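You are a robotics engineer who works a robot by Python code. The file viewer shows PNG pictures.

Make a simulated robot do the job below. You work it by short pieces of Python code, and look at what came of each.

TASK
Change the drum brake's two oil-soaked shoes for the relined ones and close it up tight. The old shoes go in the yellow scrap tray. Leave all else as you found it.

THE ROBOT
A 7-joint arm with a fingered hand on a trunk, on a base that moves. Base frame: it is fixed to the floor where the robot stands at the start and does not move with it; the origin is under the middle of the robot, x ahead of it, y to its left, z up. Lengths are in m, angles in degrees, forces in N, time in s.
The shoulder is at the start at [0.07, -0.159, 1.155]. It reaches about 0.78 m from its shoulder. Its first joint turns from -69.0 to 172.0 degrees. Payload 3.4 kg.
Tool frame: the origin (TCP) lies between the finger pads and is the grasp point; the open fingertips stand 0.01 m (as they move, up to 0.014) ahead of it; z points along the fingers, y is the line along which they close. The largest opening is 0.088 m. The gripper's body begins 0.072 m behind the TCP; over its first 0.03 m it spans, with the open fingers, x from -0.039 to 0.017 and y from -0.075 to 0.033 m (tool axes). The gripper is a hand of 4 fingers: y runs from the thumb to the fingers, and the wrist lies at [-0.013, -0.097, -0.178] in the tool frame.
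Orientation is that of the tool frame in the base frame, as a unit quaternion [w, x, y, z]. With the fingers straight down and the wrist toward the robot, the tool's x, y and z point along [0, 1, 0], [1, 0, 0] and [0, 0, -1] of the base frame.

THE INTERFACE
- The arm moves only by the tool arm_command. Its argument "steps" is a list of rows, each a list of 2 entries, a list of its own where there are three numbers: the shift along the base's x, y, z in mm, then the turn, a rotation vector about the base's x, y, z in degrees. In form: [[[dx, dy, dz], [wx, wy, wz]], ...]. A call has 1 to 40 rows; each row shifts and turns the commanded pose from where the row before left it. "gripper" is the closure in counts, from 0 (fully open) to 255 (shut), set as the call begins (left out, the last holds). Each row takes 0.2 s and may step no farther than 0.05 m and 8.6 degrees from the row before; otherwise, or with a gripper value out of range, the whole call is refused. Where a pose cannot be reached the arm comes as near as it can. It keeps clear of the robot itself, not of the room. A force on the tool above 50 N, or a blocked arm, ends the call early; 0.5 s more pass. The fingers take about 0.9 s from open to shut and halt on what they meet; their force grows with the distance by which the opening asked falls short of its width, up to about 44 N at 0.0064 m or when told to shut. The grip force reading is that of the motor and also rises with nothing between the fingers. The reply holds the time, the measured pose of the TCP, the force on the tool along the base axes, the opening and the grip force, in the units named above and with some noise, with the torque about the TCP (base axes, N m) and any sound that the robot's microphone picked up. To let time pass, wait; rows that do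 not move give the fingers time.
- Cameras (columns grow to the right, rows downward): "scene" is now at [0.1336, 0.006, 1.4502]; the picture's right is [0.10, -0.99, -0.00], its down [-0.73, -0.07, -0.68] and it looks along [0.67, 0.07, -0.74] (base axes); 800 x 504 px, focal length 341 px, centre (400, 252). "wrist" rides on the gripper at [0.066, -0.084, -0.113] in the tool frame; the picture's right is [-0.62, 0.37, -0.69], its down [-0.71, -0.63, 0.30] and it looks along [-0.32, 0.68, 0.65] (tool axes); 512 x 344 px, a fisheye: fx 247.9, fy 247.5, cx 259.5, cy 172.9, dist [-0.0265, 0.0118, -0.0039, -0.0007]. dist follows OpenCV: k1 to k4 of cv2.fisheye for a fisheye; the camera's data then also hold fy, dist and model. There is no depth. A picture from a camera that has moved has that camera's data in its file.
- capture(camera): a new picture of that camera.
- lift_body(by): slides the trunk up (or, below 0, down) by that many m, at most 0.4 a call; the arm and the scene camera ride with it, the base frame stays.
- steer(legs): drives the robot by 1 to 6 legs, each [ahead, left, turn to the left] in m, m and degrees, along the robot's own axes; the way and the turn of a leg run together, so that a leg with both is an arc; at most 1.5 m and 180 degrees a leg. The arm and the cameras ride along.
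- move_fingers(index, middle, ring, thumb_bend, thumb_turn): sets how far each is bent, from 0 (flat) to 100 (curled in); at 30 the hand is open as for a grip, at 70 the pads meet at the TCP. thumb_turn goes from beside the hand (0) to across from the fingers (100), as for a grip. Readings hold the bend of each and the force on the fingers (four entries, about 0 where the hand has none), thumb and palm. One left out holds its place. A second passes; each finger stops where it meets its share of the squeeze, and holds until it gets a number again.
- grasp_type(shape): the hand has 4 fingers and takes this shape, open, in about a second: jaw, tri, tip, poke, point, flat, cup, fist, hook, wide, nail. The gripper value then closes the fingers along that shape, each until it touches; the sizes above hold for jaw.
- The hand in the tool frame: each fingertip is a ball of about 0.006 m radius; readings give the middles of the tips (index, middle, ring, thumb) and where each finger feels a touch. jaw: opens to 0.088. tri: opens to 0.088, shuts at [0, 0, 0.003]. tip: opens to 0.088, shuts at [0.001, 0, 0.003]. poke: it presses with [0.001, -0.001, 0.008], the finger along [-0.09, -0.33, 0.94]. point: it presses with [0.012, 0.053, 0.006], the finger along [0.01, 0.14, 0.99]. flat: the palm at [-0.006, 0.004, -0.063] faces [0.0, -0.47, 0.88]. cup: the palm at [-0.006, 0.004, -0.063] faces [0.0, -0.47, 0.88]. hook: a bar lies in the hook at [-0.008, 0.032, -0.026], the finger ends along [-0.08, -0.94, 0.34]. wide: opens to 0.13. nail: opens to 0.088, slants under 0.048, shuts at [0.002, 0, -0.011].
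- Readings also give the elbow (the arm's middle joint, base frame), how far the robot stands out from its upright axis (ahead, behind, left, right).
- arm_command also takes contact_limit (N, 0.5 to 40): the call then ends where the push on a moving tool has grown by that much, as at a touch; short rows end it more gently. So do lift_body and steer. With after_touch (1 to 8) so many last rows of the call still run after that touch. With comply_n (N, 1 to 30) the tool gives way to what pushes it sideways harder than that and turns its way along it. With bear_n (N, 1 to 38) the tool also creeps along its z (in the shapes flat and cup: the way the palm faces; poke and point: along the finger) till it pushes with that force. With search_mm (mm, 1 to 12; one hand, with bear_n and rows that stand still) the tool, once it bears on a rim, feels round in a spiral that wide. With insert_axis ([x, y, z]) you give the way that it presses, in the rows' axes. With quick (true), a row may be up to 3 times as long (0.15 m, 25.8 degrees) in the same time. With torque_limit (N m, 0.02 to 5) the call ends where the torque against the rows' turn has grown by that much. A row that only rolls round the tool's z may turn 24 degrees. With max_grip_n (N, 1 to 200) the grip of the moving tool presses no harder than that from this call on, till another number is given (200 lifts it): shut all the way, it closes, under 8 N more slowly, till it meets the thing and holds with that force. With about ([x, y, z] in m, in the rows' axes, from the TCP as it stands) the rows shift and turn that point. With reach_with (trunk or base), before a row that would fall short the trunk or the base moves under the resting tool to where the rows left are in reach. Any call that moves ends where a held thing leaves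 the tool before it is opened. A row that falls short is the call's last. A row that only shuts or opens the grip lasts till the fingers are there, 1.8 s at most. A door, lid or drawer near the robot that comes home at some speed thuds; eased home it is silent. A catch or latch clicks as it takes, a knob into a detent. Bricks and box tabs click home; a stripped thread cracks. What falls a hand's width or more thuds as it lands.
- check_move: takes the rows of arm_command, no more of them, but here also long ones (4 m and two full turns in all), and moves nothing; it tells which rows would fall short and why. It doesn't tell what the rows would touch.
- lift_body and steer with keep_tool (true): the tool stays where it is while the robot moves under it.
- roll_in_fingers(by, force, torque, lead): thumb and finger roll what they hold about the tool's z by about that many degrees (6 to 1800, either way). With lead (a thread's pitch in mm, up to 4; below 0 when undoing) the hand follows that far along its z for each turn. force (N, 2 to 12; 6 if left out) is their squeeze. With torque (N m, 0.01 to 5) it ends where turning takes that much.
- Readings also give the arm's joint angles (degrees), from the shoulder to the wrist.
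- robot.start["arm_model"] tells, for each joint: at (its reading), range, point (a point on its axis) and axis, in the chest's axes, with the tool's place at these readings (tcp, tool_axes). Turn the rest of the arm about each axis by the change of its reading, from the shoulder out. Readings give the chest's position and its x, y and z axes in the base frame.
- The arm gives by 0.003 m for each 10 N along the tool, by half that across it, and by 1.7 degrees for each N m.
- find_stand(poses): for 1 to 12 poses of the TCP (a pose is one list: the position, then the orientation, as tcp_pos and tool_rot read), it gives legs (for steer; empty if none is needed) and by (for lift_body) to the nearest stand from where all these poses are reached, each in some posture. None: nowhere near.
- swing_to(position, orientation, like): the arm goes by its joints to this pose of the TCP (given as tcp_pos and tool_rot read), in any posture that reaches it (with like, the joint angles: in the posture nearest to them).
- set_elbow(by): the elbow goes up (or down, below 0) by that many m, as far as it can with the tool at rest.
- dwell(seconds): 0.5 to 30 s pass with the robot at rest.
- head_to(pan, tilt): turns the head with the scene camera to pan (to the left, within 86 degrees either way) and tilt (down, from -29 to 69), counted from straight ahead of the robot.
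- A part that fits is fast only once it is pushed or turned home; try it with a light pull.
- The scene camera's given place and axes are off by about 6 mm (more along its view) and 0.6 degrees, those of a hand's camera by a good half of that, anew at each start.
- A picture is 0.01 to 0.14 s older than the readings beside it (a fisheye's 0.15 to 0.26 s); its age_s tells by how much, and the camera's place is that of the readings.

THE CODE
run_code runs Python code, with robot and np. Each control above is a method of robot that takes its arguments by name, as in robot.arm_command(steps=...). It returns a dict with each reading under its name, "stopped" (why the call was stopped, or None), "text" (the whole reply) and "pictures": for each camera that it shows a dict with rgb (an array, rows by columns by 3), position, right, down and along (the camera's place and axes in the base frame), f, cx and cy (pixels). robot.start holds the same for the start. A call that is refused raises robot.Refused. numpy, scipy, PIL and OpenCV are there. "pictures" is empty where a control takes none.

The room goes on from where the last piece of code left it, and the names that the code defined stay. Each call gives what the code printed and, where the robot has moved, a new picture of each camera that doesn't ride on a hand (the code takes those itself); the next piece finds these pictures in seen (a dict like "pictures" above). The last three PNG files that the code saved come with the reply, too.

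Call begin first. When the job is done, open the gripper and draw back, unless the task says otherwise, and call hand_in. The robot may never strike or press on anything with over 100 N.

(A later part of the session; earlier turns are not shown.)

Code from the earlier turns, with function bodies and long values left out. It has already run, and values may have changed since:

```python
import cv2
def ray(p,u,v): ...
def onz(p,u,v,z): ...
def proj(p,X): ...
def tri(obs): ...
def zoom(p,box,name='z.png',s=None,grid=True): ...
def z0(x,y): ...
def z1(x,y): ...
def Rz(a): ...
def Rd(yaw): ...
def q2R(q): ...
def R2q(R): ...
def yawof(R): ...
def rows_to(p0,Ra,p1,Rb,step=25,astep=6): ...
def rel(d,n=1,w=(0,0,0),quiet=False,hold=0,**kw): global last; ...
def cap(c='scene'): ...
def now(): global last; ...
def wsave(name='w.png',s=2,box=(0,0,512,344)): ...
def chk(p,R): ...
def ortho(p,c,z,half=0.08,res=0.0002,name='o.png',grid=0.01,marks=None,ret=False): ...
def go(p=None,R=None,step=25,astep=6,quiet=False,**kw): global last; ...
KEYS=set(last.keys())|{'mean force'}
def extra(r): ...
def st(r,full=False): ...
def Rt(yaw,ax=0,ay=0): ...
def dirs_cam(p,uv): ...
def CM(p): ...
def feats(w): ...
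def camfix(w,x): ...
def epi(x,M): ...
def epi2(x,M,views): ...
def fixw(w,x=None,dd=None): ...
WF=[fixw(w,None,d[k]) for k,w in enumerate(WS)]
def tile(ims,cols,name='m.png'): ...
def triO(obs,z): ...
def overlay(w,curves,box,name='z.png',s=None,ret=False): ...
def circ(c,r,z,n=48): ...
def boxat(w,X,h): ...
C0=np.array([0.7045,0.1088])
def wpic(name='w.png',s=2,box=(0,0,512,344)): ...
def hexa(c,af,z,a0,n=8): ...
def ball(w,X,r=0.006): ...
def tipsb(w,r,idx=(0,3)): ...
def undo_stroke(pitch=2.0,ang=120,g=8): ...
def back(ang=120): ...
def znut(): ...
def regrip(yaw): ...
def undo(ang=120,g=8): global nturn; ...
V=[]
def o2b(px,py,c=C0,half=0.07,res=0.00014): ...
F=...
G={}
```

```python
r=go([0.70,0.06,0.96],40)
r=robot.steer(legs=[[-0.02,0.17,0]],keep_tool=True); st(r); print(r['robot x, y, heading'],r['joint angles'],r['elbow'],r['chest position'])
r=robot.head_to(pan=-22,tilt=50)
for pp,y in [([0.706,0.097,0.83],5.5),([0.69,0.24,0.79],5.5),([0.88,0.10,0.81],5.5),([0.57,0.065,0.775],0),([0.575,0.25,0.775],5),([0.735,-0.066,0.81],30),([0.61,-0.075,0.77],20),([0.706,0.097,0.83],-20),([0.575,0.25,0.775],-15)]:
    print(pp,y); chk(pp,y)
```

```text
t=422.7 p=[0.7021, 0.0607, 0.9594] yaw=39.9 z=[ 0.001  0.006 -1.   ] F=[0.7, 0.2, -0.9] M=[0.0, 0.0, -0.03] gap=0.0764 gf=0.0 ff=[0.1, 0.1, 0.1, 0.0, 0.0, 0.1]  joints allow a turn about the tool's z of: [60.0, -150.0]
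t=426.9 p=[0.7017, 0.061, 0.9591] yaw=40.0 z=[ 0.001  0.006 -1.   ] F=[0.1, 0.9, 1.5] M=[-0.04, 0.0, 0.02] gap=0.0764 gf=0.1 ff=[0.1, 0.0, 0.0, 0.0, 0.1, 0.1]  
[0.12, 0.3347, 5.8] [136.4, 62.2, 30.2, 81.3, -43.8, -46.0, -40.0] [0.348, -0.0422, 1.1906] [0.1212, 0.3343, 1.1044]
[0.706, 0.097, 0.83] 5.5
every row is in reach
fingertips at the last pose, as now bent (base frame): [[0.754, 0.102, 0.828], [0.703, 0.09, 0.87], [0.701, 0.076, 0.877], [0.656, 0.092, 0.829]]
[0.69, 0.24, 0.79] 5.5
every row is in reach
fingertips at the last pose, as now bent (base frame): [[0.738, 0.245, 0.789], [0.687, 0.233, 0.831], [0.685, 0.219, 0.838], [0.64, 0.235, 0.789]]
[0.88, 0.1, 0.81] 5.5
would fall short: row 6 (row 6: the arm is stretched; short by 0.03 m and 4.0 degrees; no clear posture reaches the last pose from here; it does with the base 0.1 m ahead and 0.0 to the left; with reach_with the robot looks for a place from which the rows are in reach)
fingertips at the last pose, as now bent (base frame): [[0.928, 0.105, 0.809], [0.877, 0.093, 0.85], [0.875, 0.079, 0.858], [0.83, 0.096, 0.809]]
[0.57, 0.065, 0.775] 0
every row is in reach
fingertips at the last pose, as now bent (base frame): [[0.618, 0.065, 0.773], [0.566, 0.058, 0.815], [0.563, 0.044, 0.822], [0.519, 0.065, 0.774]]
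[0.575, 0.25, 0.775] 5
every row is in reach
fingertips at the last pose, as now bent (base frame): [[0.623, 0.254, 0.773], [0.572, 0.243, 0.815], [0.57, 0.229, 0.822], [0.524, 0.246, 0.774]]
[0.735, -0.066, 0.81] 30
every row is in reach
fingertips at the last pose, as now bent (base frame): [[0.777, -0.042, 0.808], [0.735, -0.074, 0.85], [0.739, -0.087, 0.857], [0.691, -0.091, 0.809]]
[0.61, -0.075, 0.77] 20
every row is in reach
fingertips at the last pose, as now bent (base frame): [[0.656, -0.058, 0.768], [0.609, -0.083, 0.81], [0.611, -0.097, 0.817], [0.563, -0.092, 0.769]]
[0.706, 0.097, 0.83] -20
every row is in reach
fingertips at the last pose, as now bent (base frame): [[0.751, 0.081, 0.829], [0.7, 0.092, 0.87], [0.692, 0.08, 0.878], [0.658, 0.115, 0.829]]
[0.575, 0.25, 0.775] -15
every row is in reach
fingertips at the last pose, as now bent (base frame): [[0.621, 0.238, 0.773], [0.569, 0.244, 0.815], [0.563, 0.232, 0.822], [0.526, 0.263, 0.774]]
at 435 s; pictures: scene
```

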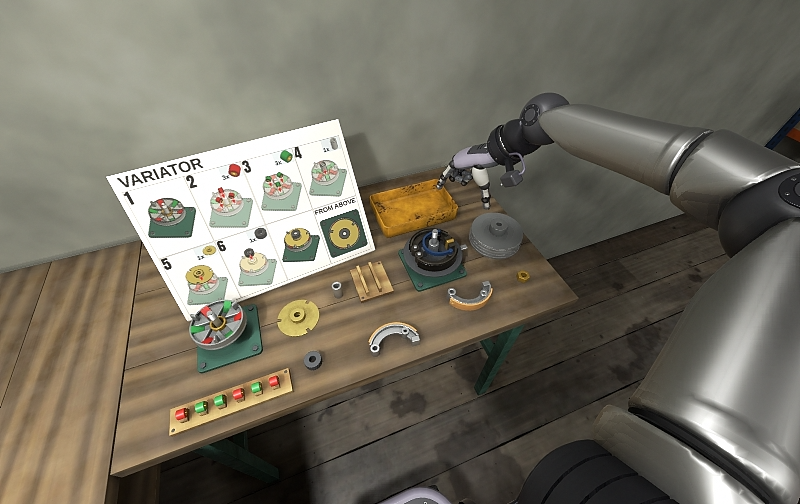

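```python
r=robot.steer(legs=[[0.06,0,0]],keep_tool=True); st(r); print(r['robot x, y, heading'],r['joint angles'],r['elbow'],r['chest position'])
def chk(p,R):
    p0,Ra=now()
    if np.isscalar(R): R=Rd(R)
    r=robot.check_move(steps=rows_to(p0,Ra,p,R,40,8)[:40]); print(p,r['text'].split('\n')[0])
for pp,y in [([0.69,0.24,0.79],5.5),([0.89,0.06,0.79],5.5),([0.57,0.065,0.775],0),([0.575,0.25,0.775],5),([0.575,0.25,0.775],-15)]:
    chk(pp,y)
r=robot.grasp_type(shape='jaw')
V2=[]
for pos,R in [([0.72,0.06,0.89],Rt(5.5)),([0.66,0.04,0.89],Rt(5.5,-25)),([0.62,0.03,0.87],Rt(5.5,-25)),([0.60,0.03,0.83],Rt(5.5)),([0.60,0.04,0.83],Rt(50)),([0.60,0.20,0.84],Rt(50)),([0.59,0.20,0.83],Rt(5.5))]:
    if len(V2)==5: go([0.60,0.04,0.88],50,quiet=True); go([0.60,0.20,0.88],50,quiet=True)
    r=go(pos,R,quiet=True); V2.append(wpic(None)); print(r['joint angles'])
tile([w['rgb'] for w in V2],3)
```

```text
t=438.5 p=[0.7009, 0.0609, 0.9584] yaw=39.9 z=[-0.     0.004 -1.   ] F=[-1.2, -0.8, -0.5] M=[0.01, 0.02, -0.01] gap=0.0764 gf=0.0 ff=[0.1, 0.0, 0.1, 0.0, 0.0, 0.1]  
[0.176, 0.3401, 6.1] [157.9, 75.4, 17.0, 97.3, -59.3, -49.2, -30.1] [0.347, -0.0693, 1.1682] [0.1794, 0.34, 1.1036]
[0.69, 0.24, 0.79] every row is in reach
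[0.89, 0.06, 0.79] every row is in reach
[0.57, 0.065, 0.775] every row is in reach
[0.575, 0.25, 0.775] every row is in reach
[0.575, 0.25, 0.775] every row is in reach
[149.3, 68.8, 11.9, 106.0, -100.6, -33.0, 37.5]
[143.4, 127.7, 35.1, 126.4, -134.5, -40.6, 17.6]
[133.1, 134.5, 41.2, 129.9, -131.3, -36.0, 11.0]
[133.4, 117.9, 38.8, 124.9, -123.2, -56.8, 18.9]
[136.5, 109.5, 36.7, 109.7, -81.5, -58.3, -44.2]
[129.6, 80.9, 29.8, 127.7, -99.4, -33.2, 1.6]
[118.6, 75.0, 35.5, 139.7, -146.9, -57.1, 84.8]
at 469 s; pictures: scene, m.png
```

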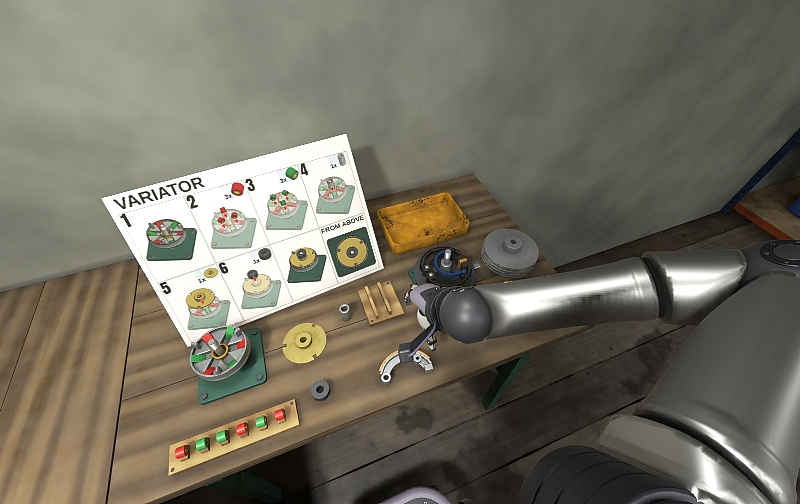

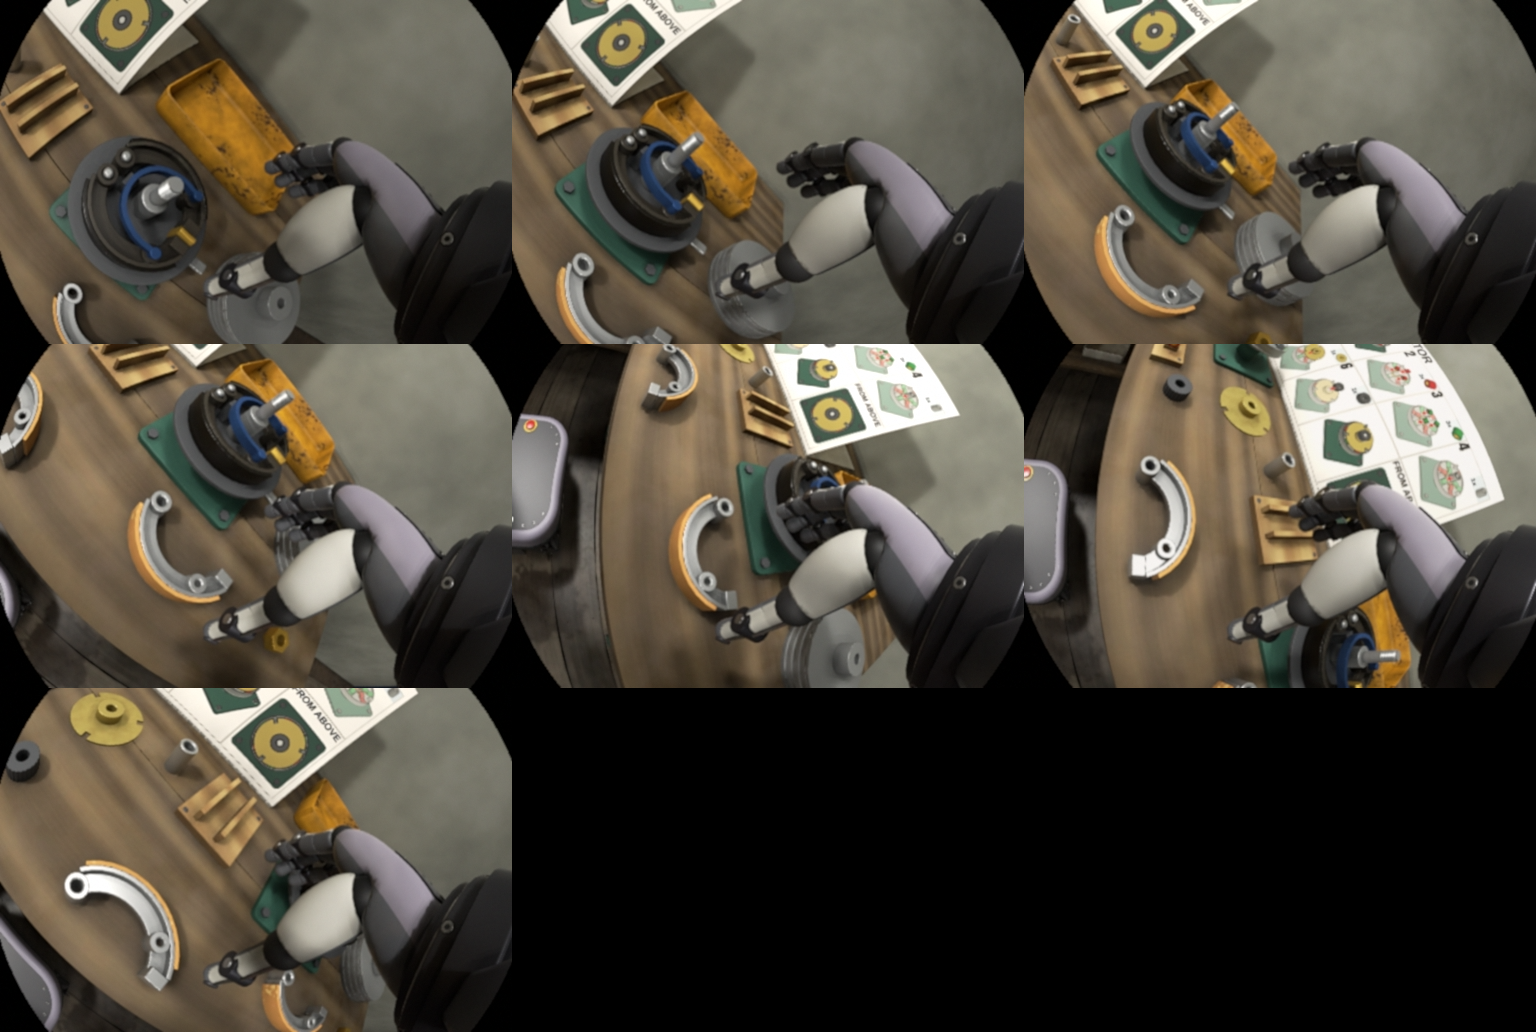

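```python
print(last['elbow'])
r=go([0.60,0.20,0.92],20,quiet=True)
cv=[circ(C0,0.006,0.872,20),circ(C0,0.0105,0.834,30),np.vstack([circ(G['capN'],0.0045,0.831,16),circ(G['capF'],0.0045,0.831,16)]),np.vstack([G['pinN'],G['pinF']]),circ(C0,0.064,0.803,90),circ(C0,0.049,0.822,90)]
tile([overlay(V2[k],cv,boxat(V2[k],[*C0,0.83],64),None,s=6,ret=True) for k in (0,1,2,3)],2)
```

```text
[0.3823, -0.0632, 1.1262]
at 473 s; pictures: scene, m.png
```

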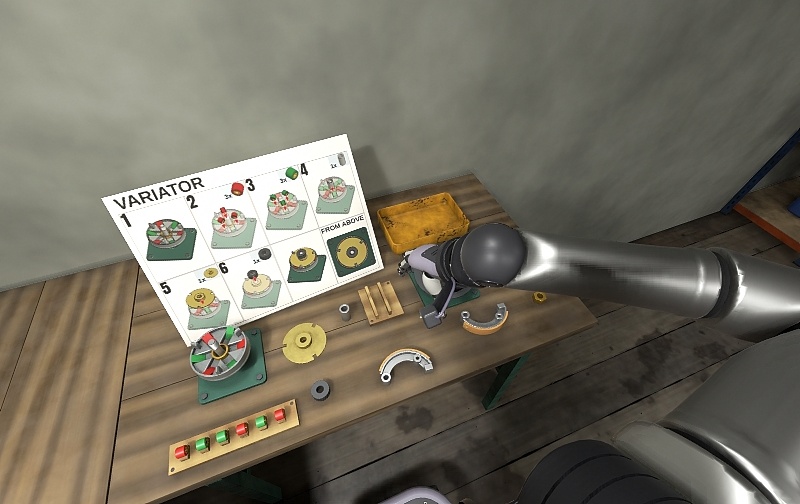

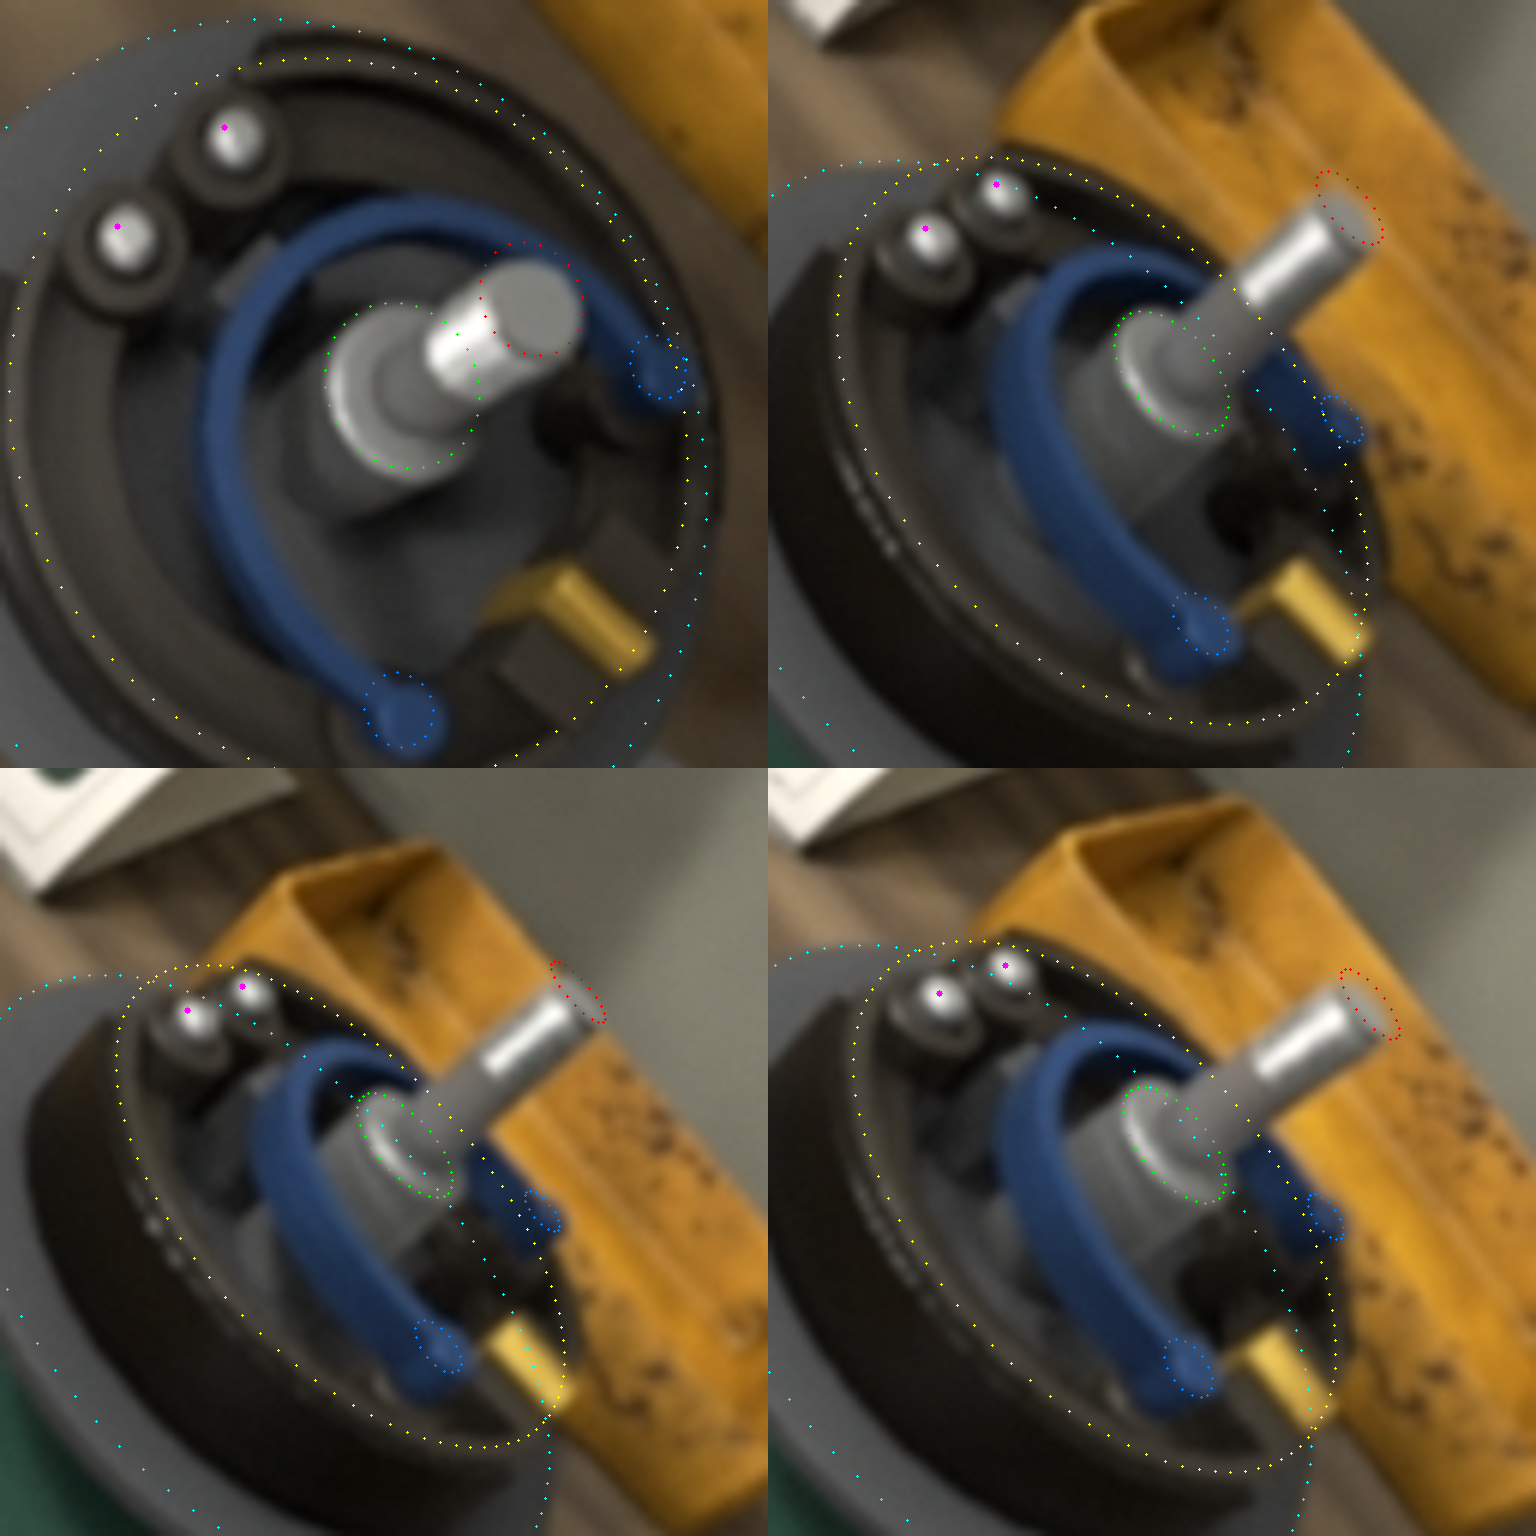

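```python
V3=[]
for pos,yaw in [([0.72,0.07,0.90],70),([0.75,0.09,0.90],50),([0.74,0.12,0.90],90),([0.71,0.08,0.90],30),([0.73,0.07,0.895],5.5),([0.72,0.05,0.895],-15)]:
    r=go(pos,yaw,quiet=True); V3.append(wpic(None))
def opatch(w,X,half,res=0.0002):
    return ortho(w,X[:2],X[2],half=half,res=res,name=None,grid=0,ret=True)
def match(wref,X,w,h=0.007,srch=0.005,res=0.0002):
    a=cv2.cvtColor(opatch(wref,X,h,res),cv2.COLOR_RGB2GRAY).astype(np.float32);b=cv2.cvtColor(opatch(w,X,h+srch,res),cv2.COLOR_RGB2GRAY).astype(np.float32)
    m=cv2.matchTemplate(b,a,cv2.TM_CCOEFF_NORMED);_,mx,_,loc=cv2.minMaxLoc(m)
    c=(b.shape[0]-a.shape[0])/2
    return X+np.array([-(loc[1]-c)*res,-(loc[0]-c)*res,0]),mx
for k in ('capN','capF','pinN','pinF','stud','cam'):
    obs=[]
    for w in V3:
        Y,s=match(V[1],G[k],w); obs.append((w,Y,s))
    print(k,[(np.round((Y-G[k])[:2]*1000,1).tolist(),round(s,2)) for w,Y,s in obs])
    print('   ref',[(np.round((match(V[1],G[k],w)[0]-G[k])[:2]*1000,1).tolist()) for w in V])
tile([ortho(w,C0,0.831,half=0.06,res=0.0002,name=None,ret=True) for w in V3],3)
```

```text
capN [([0.8, -2.0], 0.9), ([1.0, -0.8], 0.99), ([-0.4, -1.0], 0.93), ([0.0, -1.4], 0.88), ([0.0, -2.4], 0.82), ([0.4, -1.8], 0.76)]
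   ref [[0.0, -0.4], [0.0, 0.0], [0.4, -0.8], [-0.2, -0.8], [0.8, -1.6]]
capF [([1.2, -1.0], 0.81), ([1.2, -0.6], 0.99), ([-0.2, -1.2], 0.75), ([0.0, -0.4], 0.81), ([-0.2, -1.8], 0.83), ([0.2, -1.0], 0.87)]
   ref [[0.6, 0.6], [0.0, 0.0], [0.4, -1.0], [-5.0, 5.0], [1.0, -0.4]]
pinN [([0.8, -1.8], 0.98), ([1.0, -0.4], 1.0), ([-0.6, -1.2], 0.99), ([0.0, -1.0], 0.97), ([0.0, -1.6], 0.98), ([0.4, -1.2], 0.97)]
   ref [[-0.2, 0.2], [0.0, 0.0], [0.0, -1.0], [0.0, -0.4], [1.0, -1.0]]
pinF [([1.0, -1.6], 0.98), ([1.2, -0.2], 1.0), ([-0.4, -1.0], 0.98), ([0.2, -1.0], 0.98), ([0.2, -1.6], 0.98), ([0.6, -1.2], 0.97)]
   ref [[0.2, 0.4], [0.0, 0.0], [0.0, -0.8], [0.0, -0.6], [1.0, -0.8]]
stud [([1.4, -2.0], 0.95), ([1.2, -0.4], 0.99), ([0.2, -1.4], 0.95), ([0.2, -0.2], 0.9), ([0.2, -0.2], 0.77), ([0.8, 0.8], 0.72)]
   ref [[0.8, 0.0], [0.0, 0.0], [1.0, -1.2], [1.6, -0.6], [1.0, -0.4]]
cam [([1.0, -1.2], 0.99), ([1.0, -0.6], 0.99), ([-0.6, -0.4], 0.97), ([0.4, -1.2], 0.97), ([-0.2, -1.6], 0.97), ([0.2, -0.8], 0.98)]
   ref [[0.4, 0.0], [0.0, 0.0], [0.2, 0.0], [-0.2, 0.0], [1.0, -0.8]]
at 495 s; pictures: scene, m.png
```

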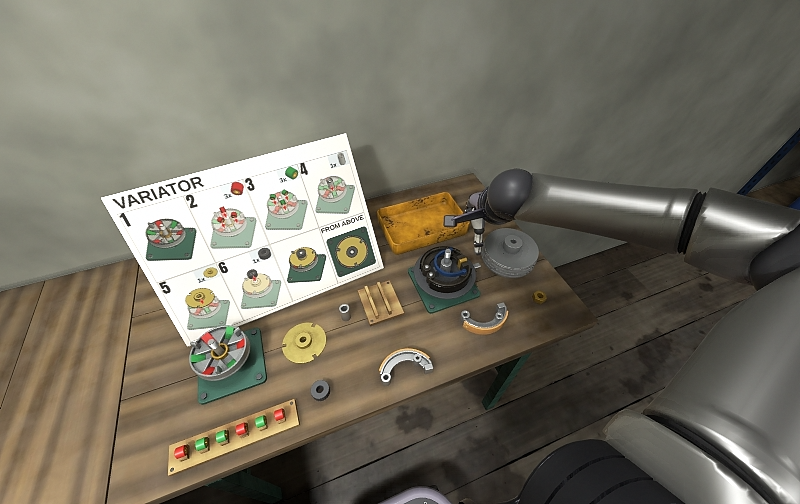

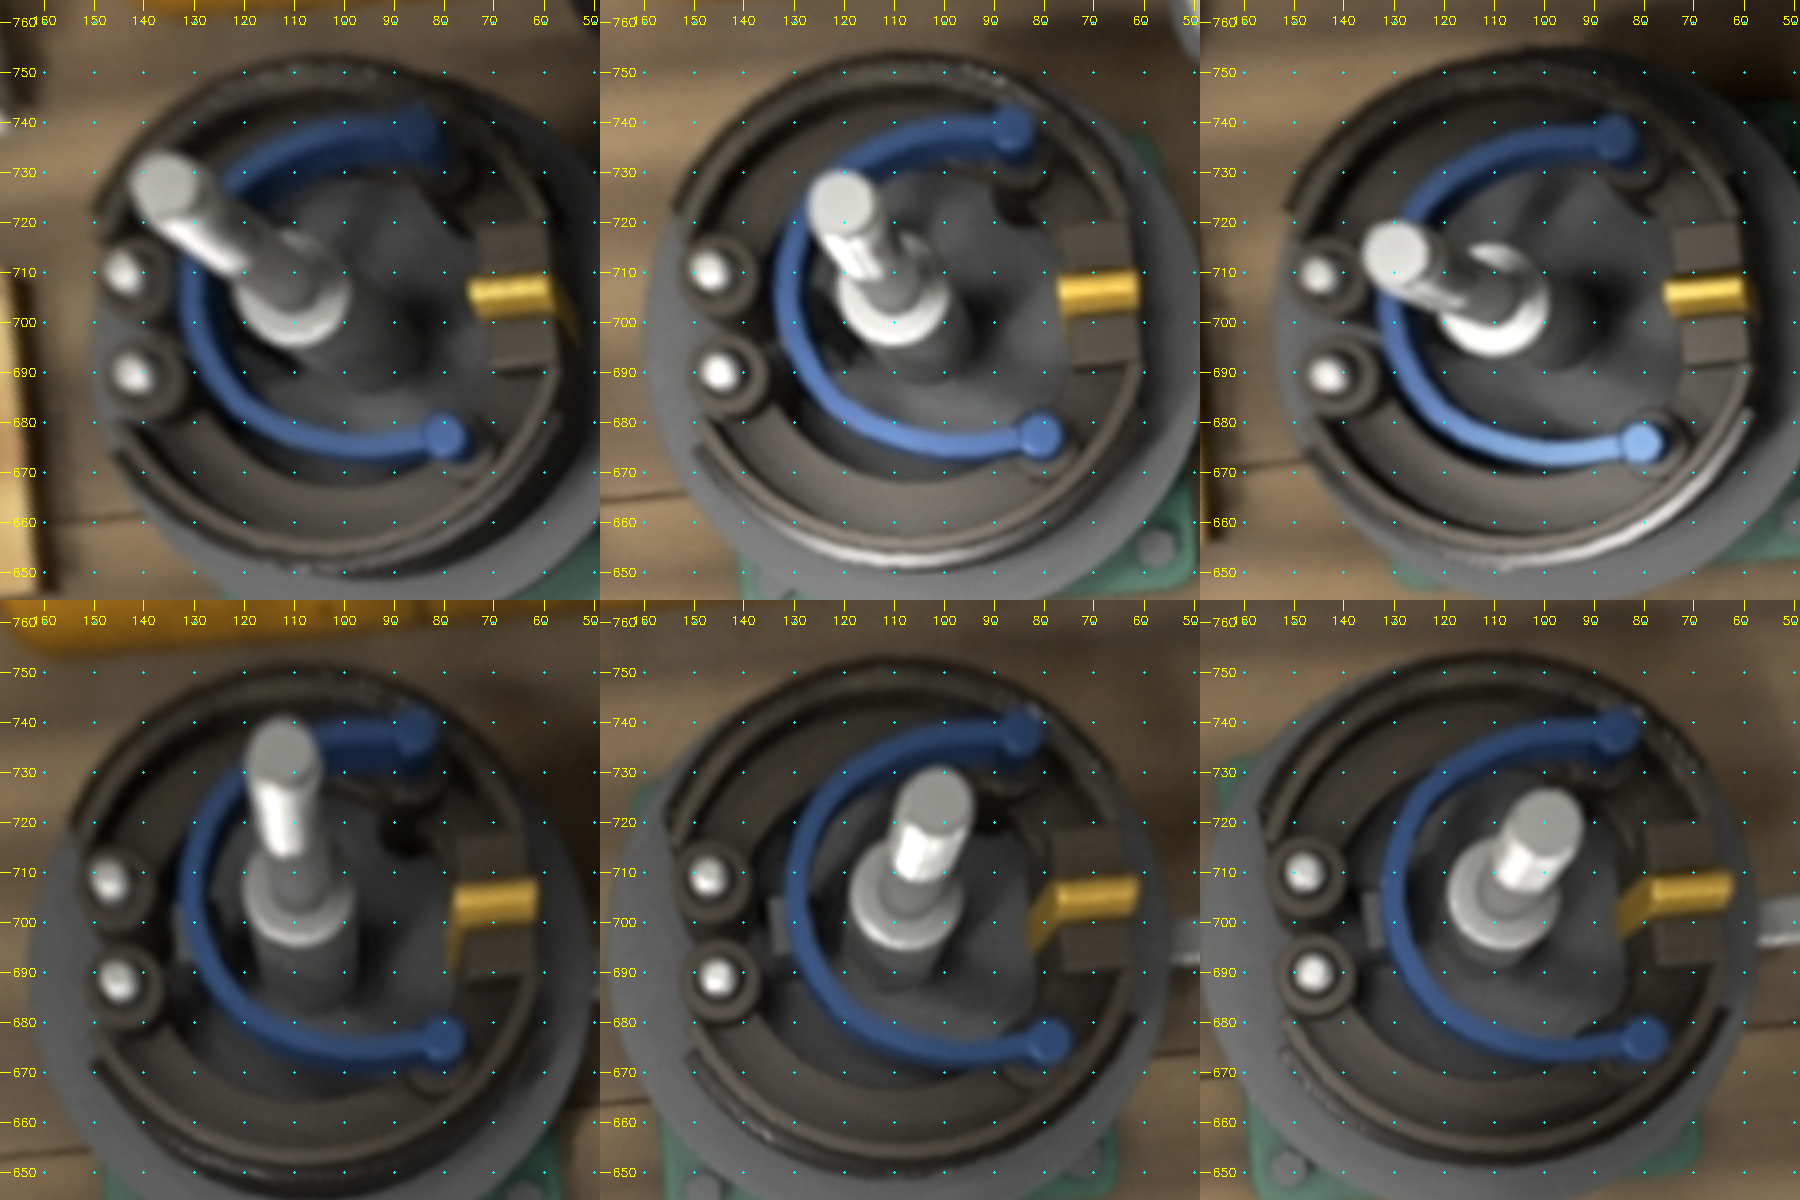

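```python
C1=np.array([0.7046,0.1081]); TH=5.5
UU=np.array([np.sin(np.radians(TH)),-np.cos(np.radians(TH))]); VV=np.array([np.cos(np.radians(TH)),np.sin(np.radians(TH))])
def B(u,v,z): return np.array([*(C1+UU*u/1000+VV*v/1000),z])
def toB(X): d=(np.array(X[:2])-C1)*1000; return np.array([d@UU,d@VV,X[2]*1000]).round(1)
def extra(r):
    return ' / '.join(l for l in r['text'].split('\n') if l.split(':')[0] not in KEYS and not l.startswith('joints allow') and not l.startswith('stopped in'))
r=go(B(8,0,0.90),TH,quiet=True)
r=robot.grasp_type(shape='tri')
r=rel([0,0,0],hold=2,gripper=38); print(r['fingertips'])
r=go(B(8,0,0.845),TH,step=8,contact_limit=3)
r=go(B(8,0,0.840),TH,step=3)
W=wpic(None); print(toB(last['tcp_pos']))
def brake_curves():
    return [circ(C1,0.006,0.872,20),circ(C1,0.0105,0.834,30),np.vstack([circ(B(25.3,s*31,0),0.0045,0.831,16) for s in (1,-1)]),np.vstack([B(-39.4,10.2,0.8257),B(-39.4,-10.2,0.8257)])]
overlay(W,brake_curves()+[tipsb(W,last,(0,1,3))],(150,130,350,320))
```

```text
t=501.1 p=[0.7065, 0.0999, 0.8994] yaw=5.5 z=[-0.004 -0.002 -1.   ] F=[-0.23, 0.25, 0.1] M=[0.02, 0.0, -0.02] gap=0.0745 gf=0.2 ff=[0.0, 0.0, 0.0, 0.1, 0.0, 0.1]  
[[0.0068, 0.0429, 0.0025], [-0.0064, 0.043, 0.0035], [-0.0212, -0.0052, -0.047], [0.0005, -0.0429, 0.0025]]
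t=504.4 p=[0.7033, 0.099, 0.8449] yaw=5.5 z=[-0.004 -0.002 -1.   ] F=[-0.3, 0.0, -0.5] M=[0.04, 0.03, 0.0] gap=0.0745 gf=0.1 ff=[0.0, 0.0, 0.0, 0.0, 0.0, 0.1]  
t=505.7 p=[0.7074, 0.1007, 0.8403] yaw=5.5 z=[ 0.003  0.006 -1.   ] F=[0.4, 0.5, 0.6] M=[0.05, 0.01, 0.0] gap=0.0745 gf=0.0 ff=[0.0, 0.1, 0.0, 0.0, 0.0, 0.1]  
[  7.6   1.9 840.3]
at 506 s; pictures: scene, z.png
```

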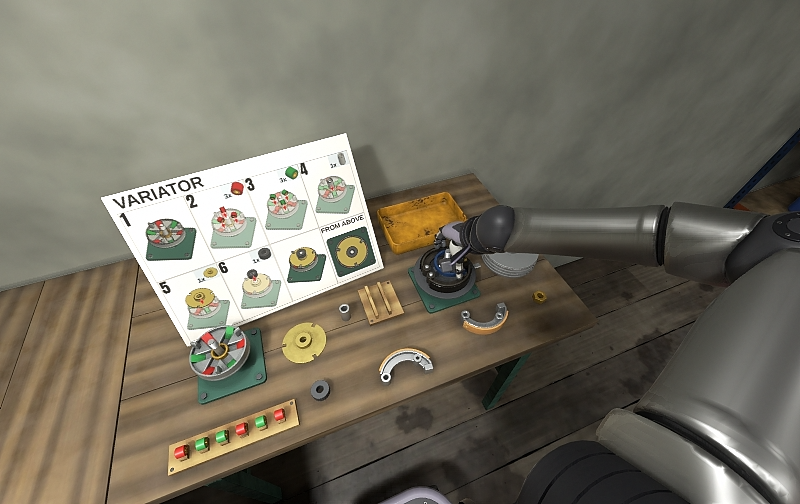

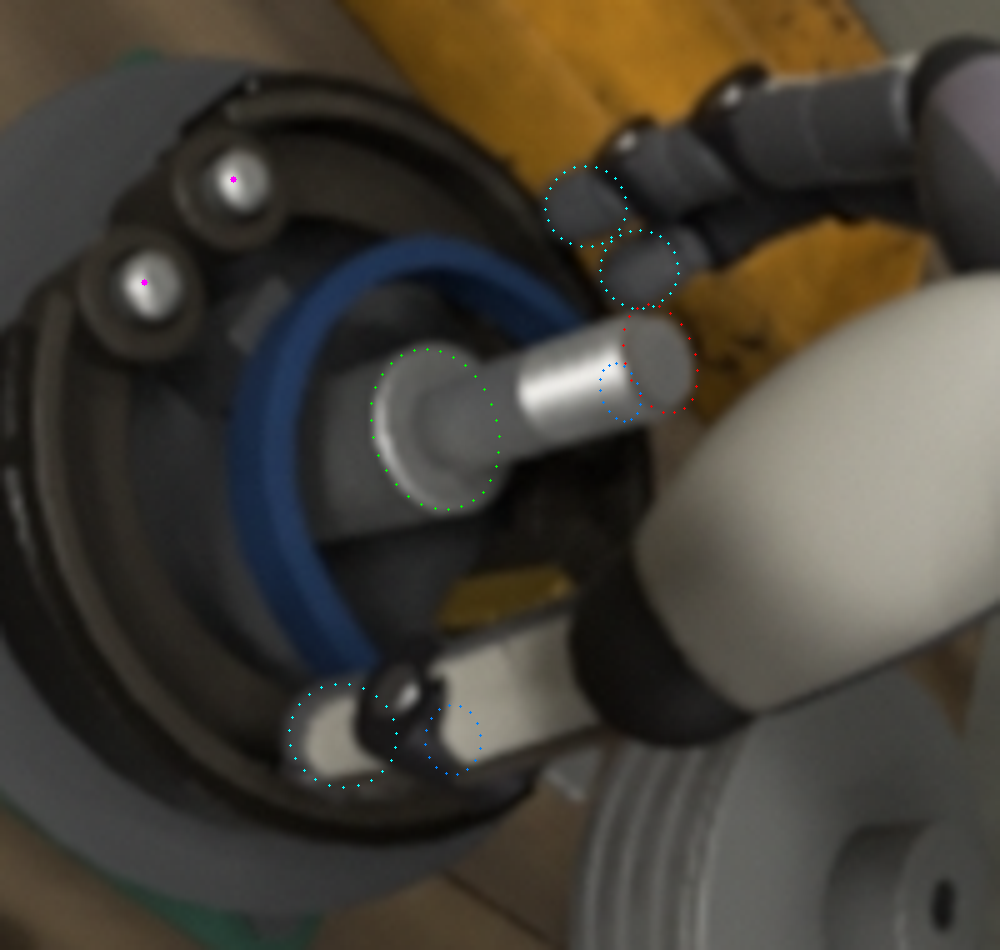

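```python
r=rel([-1.3,-0.1,-3],n=2,hold=2); print(toB(r['tcp_pos']))
r=rel([0,0,-10],n=14,contact_limit=2); print(toB(r['tcp_pos']),r['fingertips'])
W=wpic(None); st(last)
overlay(W,brake_curves()+[tipsb(W,last,(0,1,3))],(150,130,350,320))
```

```text
t=507.1 p=[0.7058, 0.0997, 0.8379] yaw=5.5 z=[ 0.003  0.006 -1.   ] F=[0.03, 0.14, 0.08] M=[-0.01, -0.02, -0.01] gap=0.0745 gf=0.0 ff=[0.1, 0.0, 0.0, 0.0, 0.0, 0.0]  
[  8.5   0.4 837.9]
t=509.3 p=[0.7067, 0.1003, 0.8347] yaw=5.5 z=[ 0.005  0.006 -1.   ] F=[0.4, 0.5, 0.2] M=[-0.01, -0.04, 0.03] gap=0.0745 gf=0.1 ff=[0.1, 0.4, 0.0, 0.0, 0.0, 0.0] STOP stopped in row 9: the force on the tool changed by as much as was asked; the commanded pose now lies on the row's line, as far along as the tool got touch: [-, [-0.0106, 0.0448, 0.0098], -, -]
[  8.    1.3 834.7] [[0.0068, 0.0429, 0.0025], [-0.0067, 0.0431, 0.0027], [-0.021, -0.0062, -0.046], [-0.0002, -0.0437, 0.0036]]
t=509.8 p=[0.7068, 0.1003, 0.8348] yaw=5.5 z=[ 0.005  0.006 -1.   ] F=[-0.03, 0.41, 0.08] M=[0.0, -0.03, 0.03] gap=0.0748 gf=0.1 ff=[0.0, 0.2, 0.1, 0.1, 0.0, 0.1]
at 510 s; pictures: scene, z.png
```

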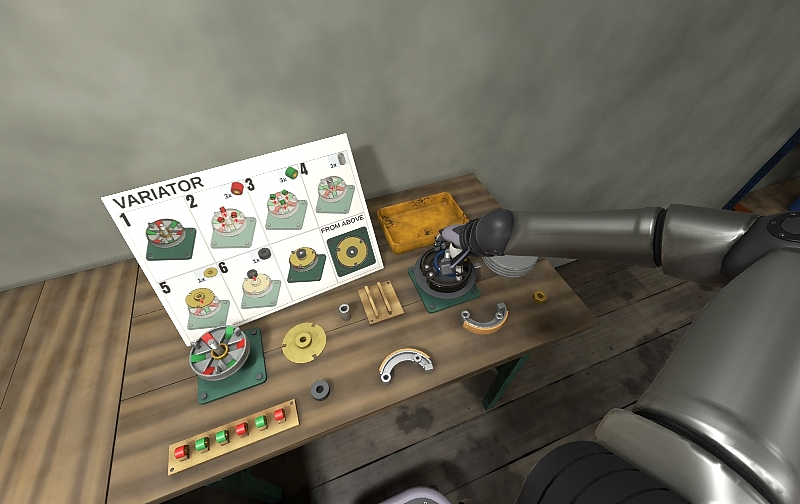

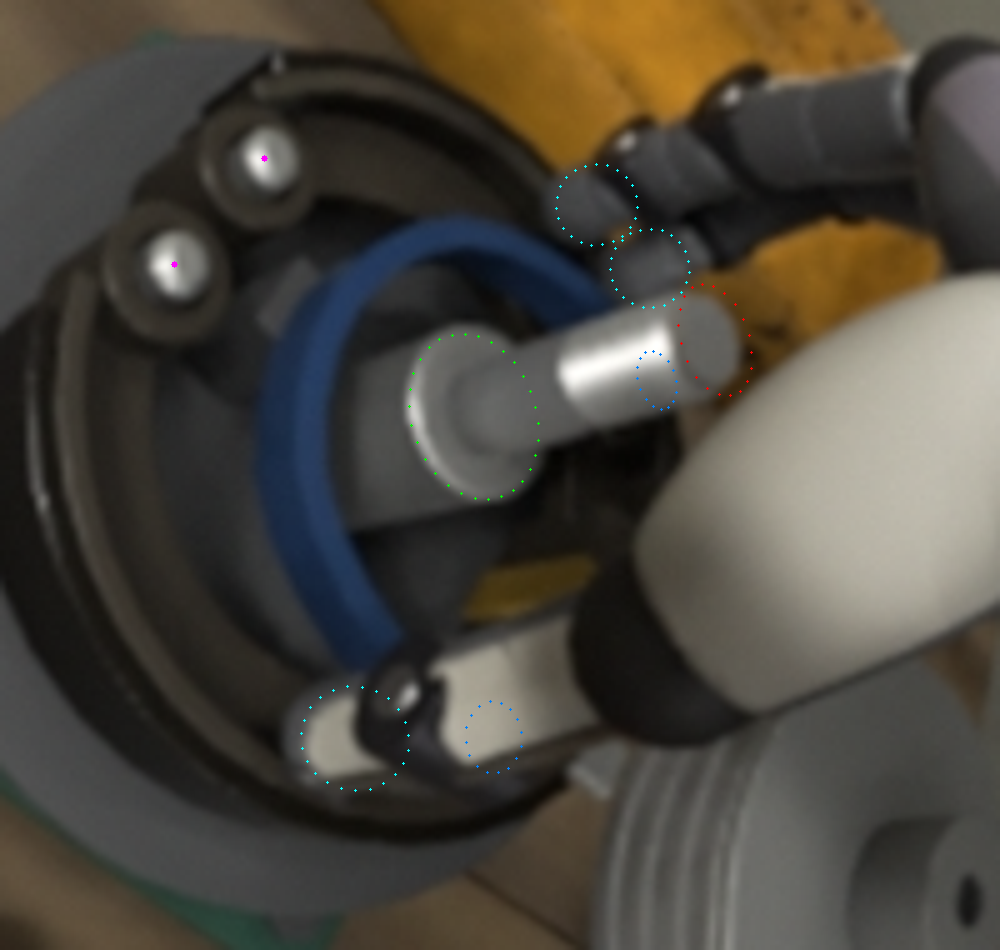

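```python
r=rel([-1.0,1.5,2],hold=2)
r=rel([0,0,0],hold=2,gripper=54); print(toB(r['tcp_pos']),r['fingertips'])
r=rel([0,0,-9],n=15,contact_limit=2.5); print(toB(r['tcp_pos']),r['fingertips'])
W=wpic(None); st(last)
overlay(W,brake_curves()+[tipsb(W,last,(0,1,3))],(150,130,350,320))
```

```text
t=510.5 p=[0.7058, 0.1029, 0.8352] yaw=5.5 z=[ 0.003  0.006 -1.   ] F=[-0.41, 0.41, 0.38] M=[-0.03, 0.0, -0.02] gap=0.0748 gf=0.1 ff=[0.0, 0.1, 0.0, 0.0, 0.1, 0.0]  
t=512.0 p=[0.7058, 0.1028, 0.8351] yaw=5.5 z=[ 0.003  0.006 -1.   ] F=[-0.22, 0.31, 0.26] M=[0.0, 0.02, -0.02] gap=0.0686 gf=4.4 ff=[1.8, 3.0, 0.1, 0.0, 5.1, 0.0]  touch: [[0.006, 0.0317, 0.0039], [-0.0075, 0.0351, 0.0034], -, [0.0004, -0.0311, 0.0044]]
[  5.4   0.7 835.1] [[0.0065, 0.0359, 0.0039], [-0.0072, 0.0389, 0.0037], [-0.0214, -0.0048, -0.0533], [0.0004, -0.0351, 0.0041]]
t=515.3 p=[0.705, 0.1014, 0.8284] yaw=5.5 z=[ 0.005  0.006 -1.   ] F=[-0.7, 0.9, 1.0] M=[0.01, -0.02, 0.03] gap=0.0648 gf=0.7 ff=[0.4, 2.0, 0.0, 0.0, 1.3, 0.1]  touch: [[0.0059, 0.0307, 0.003], [-0.0093, 0.0383, 0.0039], -, [0.0005, -0.034, 0.0036]]
[  6.7  -0.2 828.4] [[0.0078, 0.0367, 0.004], [-0.0072, 0.0389, 0.0037], [-0.0213, -0.0049, -0.0475], [-0.0004, -0.0374, 0.0035]]
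t=515.8 p=[0.7051, 0.1013, 0.8283] yaw=5.5 z=[ 0.005  0.006 -1.   ] F=[-0.24, 0.92, 1.23] M=[0.0, -0.02, 0.06] gap=0.0647 gf=0.9 ff=[0.4, 2.2, 0.1, 0.1, 1.4, 0.1]  touch: [[0.0059, 0.0308, 0.0026], [-0.0087, 0.0391, 0.0039], -, [0.0002, -0.0352, 0.0032]]
at 516 s; pictures: scene, z.png
```

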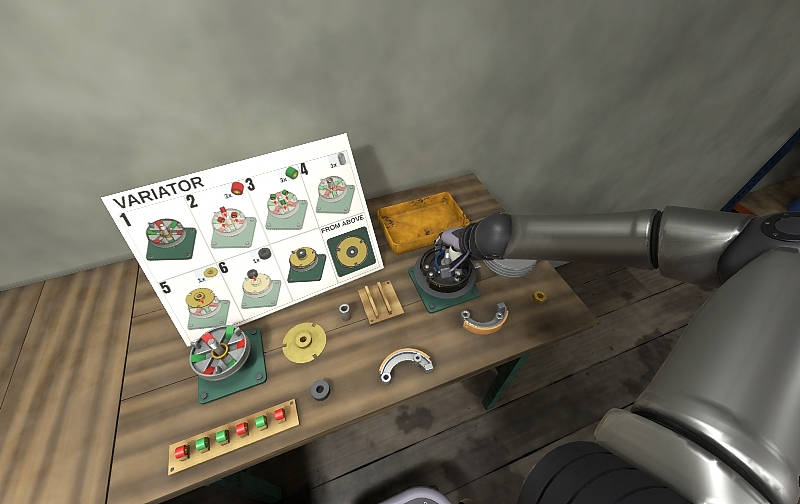

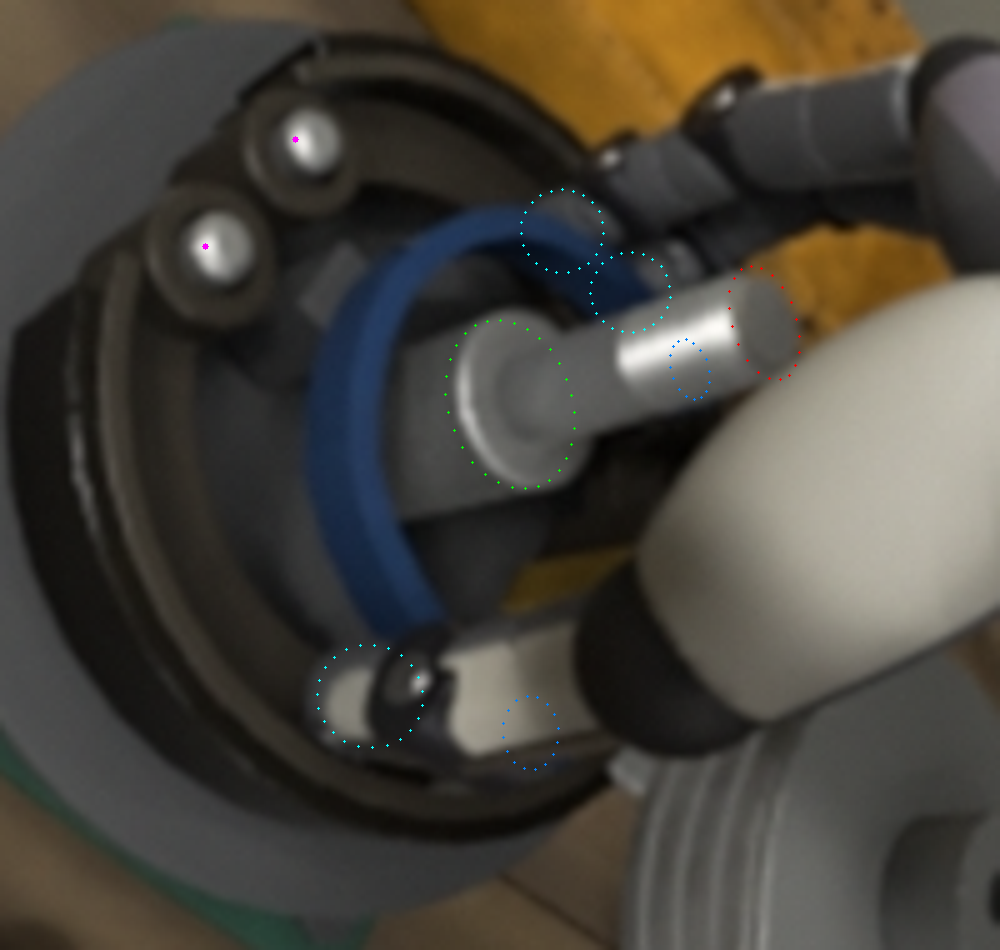

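```python
r=rel([0,0,1.2],hold=2,quiet=True)
r=rel([0,0,0],hold=4,gripper=255,max_grip_n=14); print(toB(r['tcp_pos']),r['fingertips'])
Wsp0=wpic(None)
for k in range(12):
    r=rel([0,0,1.5],hold=2,quiet=True); print(toB(r['tcp_pos']),r['mean force'],r['moment'],r['finger_gap'],r['finger forces'],r['stopped'],extra(r))
    if r['mean force'][2]<-9 or r['stopped']: break
W=wpic(None); st(last)
overlay(W,brake_curves()+[tipsb(W,last,(0,1,3))],(150,130,350,320))
```

```text
t=517.8 p=[0.7048, 0.1018, 0.8286] yaw=5.5 z=[ 0.003  0.006 -1.   ] F=[-0.09, 0.41, 0.04] M=[0.02, -0.01, 0.02] gap=0.0616 gf=13.9 ff=[5.4, 6.9, 0.1, 0.0, 12.3, 0.0]  touch: [[0.0061, 0.032, 0.0025], [-0.0071, 0.0339, 0.0032], -, [0.0003, -0.0324, 0.0026]]
[  6.3  -0.4 828.6] [[0.0065, 0.0348, 0.0044], [-0.0068, 0.0381, 0.0021], [-0.0213, -0.0043, -0.0543], [0.0008, -0.0355, 0.0027]]
[  6.   -0.6 828.4] [-0.71, 0.3, 0.23] [-0.01, -0.01, 0.02] 0.0607 [5.2, 7.1, 0.0, 0.1, 12.6, 0.0] None touch: [[0.005, 0.0305, 0.0029], [-0.0068, 0.0341, 0.0026], -, [-0.0001, -0.0322, 0.0027]]
[  7.2  -0.9 831.2] [0.37, 0.84, 0.36] [0.01, 0.02, -0.01] 0.0598 [5.3, 7.5, 0.0, 0.0, 12.7, 0.0] None touch: [[0.0051, 0.0313, 0.0031], [-0.0072, 0.0342, 0.0024], -, [-0.0005, -0.0325, 0.0028]]
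[  5.8   0.2 832.3] [-0.06, 0.15, 0.53] [-0.02, 0.02, 0.0] 0.0598 [5.1, 7.6, 0.0, 0.0, 12.6, 0.1] None touch: [[0.0061, 0.0313, 0.0025], [-0.0072, 0.034, 0.0036], -, [-0.0017, -0.032, 0.0028]]
[  5.6  -1.3 833.1] [0.23, 0.78, 0.23] [-0.01, -0.01, 0.0] 0.0598 [5.2, 7.5, 0.1, 0.0, 12.7, 0.0] None touch: [[0.0063, 0.0305, 0.0039], [-0.0071, 0.034, 0.003], -, [-0.0009, -0.0315, 0.0032]]
[  5.8   0.  835.9] [0.06, 0.23, 0.26] [-0.02, -0.02, 0.0] 0.0597 [5.3, 7.3, 0.0, 0.1, 12.6, 0.0] None touch: [[0.0062, 0.0309, 0.0026], [-0.0073, 0.0348, 0.0034], -, [-0.0005, -0.0317, 0.0035]]
[  5.3  -0.8 837.1] [-0.31, 0.46, -0.27] [0.02, -0.03, -0.01] 0.0597 [5.2, 7.4, 0.0, 0.0, 12.5, 0.0] None touch: [[0.0063, 0.0309, 0.003], [-0.0068, 0.0341, 0.0034], -, [-0.0012, -0.0317, 0.0033]]
[  7.3  -0.3 838.2] [0.04, -0.05, -0.79] [0.02, -0.06, -0.02] 0.0597 [5.2, 7.4, 0.1, 0.0, 12.3, 0.0] None touch: [[0.0067, 0.0306, 0.0036], [-0.0077, 0.0348, 0.0032], -, [-0.0017, -0.0323, 0.0028]]
[  5.8  -1.3 838.6] [0.39, 0.41, -0.38] [0.0, 0.0, 0.0] 0.0613 [5.3, 7.1, 0.1, 0.1, 12.0, 0.0] None touch: [[0.0073, 0.0314, 0.0028], [-0.0067, 0.0336, 0.0023], -, [-0.0016, -0.0319, 0.0033]]
[  6.4  -0.1 842.2] [-0.06, -0.22, -0.39] [0.02, 0.0, -0.03] 0.0613 [5.3, 7.1, 0.0, 0.1, 12.2, 0.0] None touch: [[0.0065, 0.0312, 0.0033], [-0.007, 0.0341, 0.0033], -, [-0.0002, -0.0315, 0.0035]]
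[  7.6  -0.3 842.1] [-0.17, 0.02, -0.13] [0.01, -0.01, 0.03] 0.0608 [6.0, 7.4, 0.0, 0.1, 13.0, 0.0] None touch: [[0.0074, 0.031, 0.0024], [-0.0069, 0.0339, 0.0031], -, [-0.0003, -0.0317, 0.003]]
[  7.8  -0.1 844. ] [0.46, 0.36, -0.56] [-0.01, -0.01, -0.01] 0.0597 [5.1, 7.9, 0.1, 0.0, 12.7, 0.1] None touch: [[0.0066, 0.0311, 0.0019], [-0.0065, 0.0339, 0.0025], -, [0.0004, -0.0322, 0.0023]]
[  7.5   0.4 844.5] [0.44, 0.07, -0.65] [0.0, -0.02, 0.04] 0.0625 [5.0, 7.9, 0.1, 0.1, 12.7, 0.0] None touch: [[0.0077, 0.0309, 0.0027], [-0.0069, 0.0337, 0.0026], -, [-0.0005, -0.0313, 0.0029]]
t=527.8 p=[0.7057, 0.1007, 0.8444] yaw=5.5 z=[ 0.003  0.006 -1.   ] F=[0.1, 0.05, 0.01] M=[0.01, 0.02, 0.03] gap=0.0626 gf=14.2 ff=[4.8, 7.9, 0.0, 0.1, 12.7, 0.0]  touch: [[0.0076, 0.0313, 0.0031], [-0.007, 0.0344, 0.0031], -, [-0.0004, -0.0322, 0.0031]]
at 528 s; pictures: scene, z.png
```

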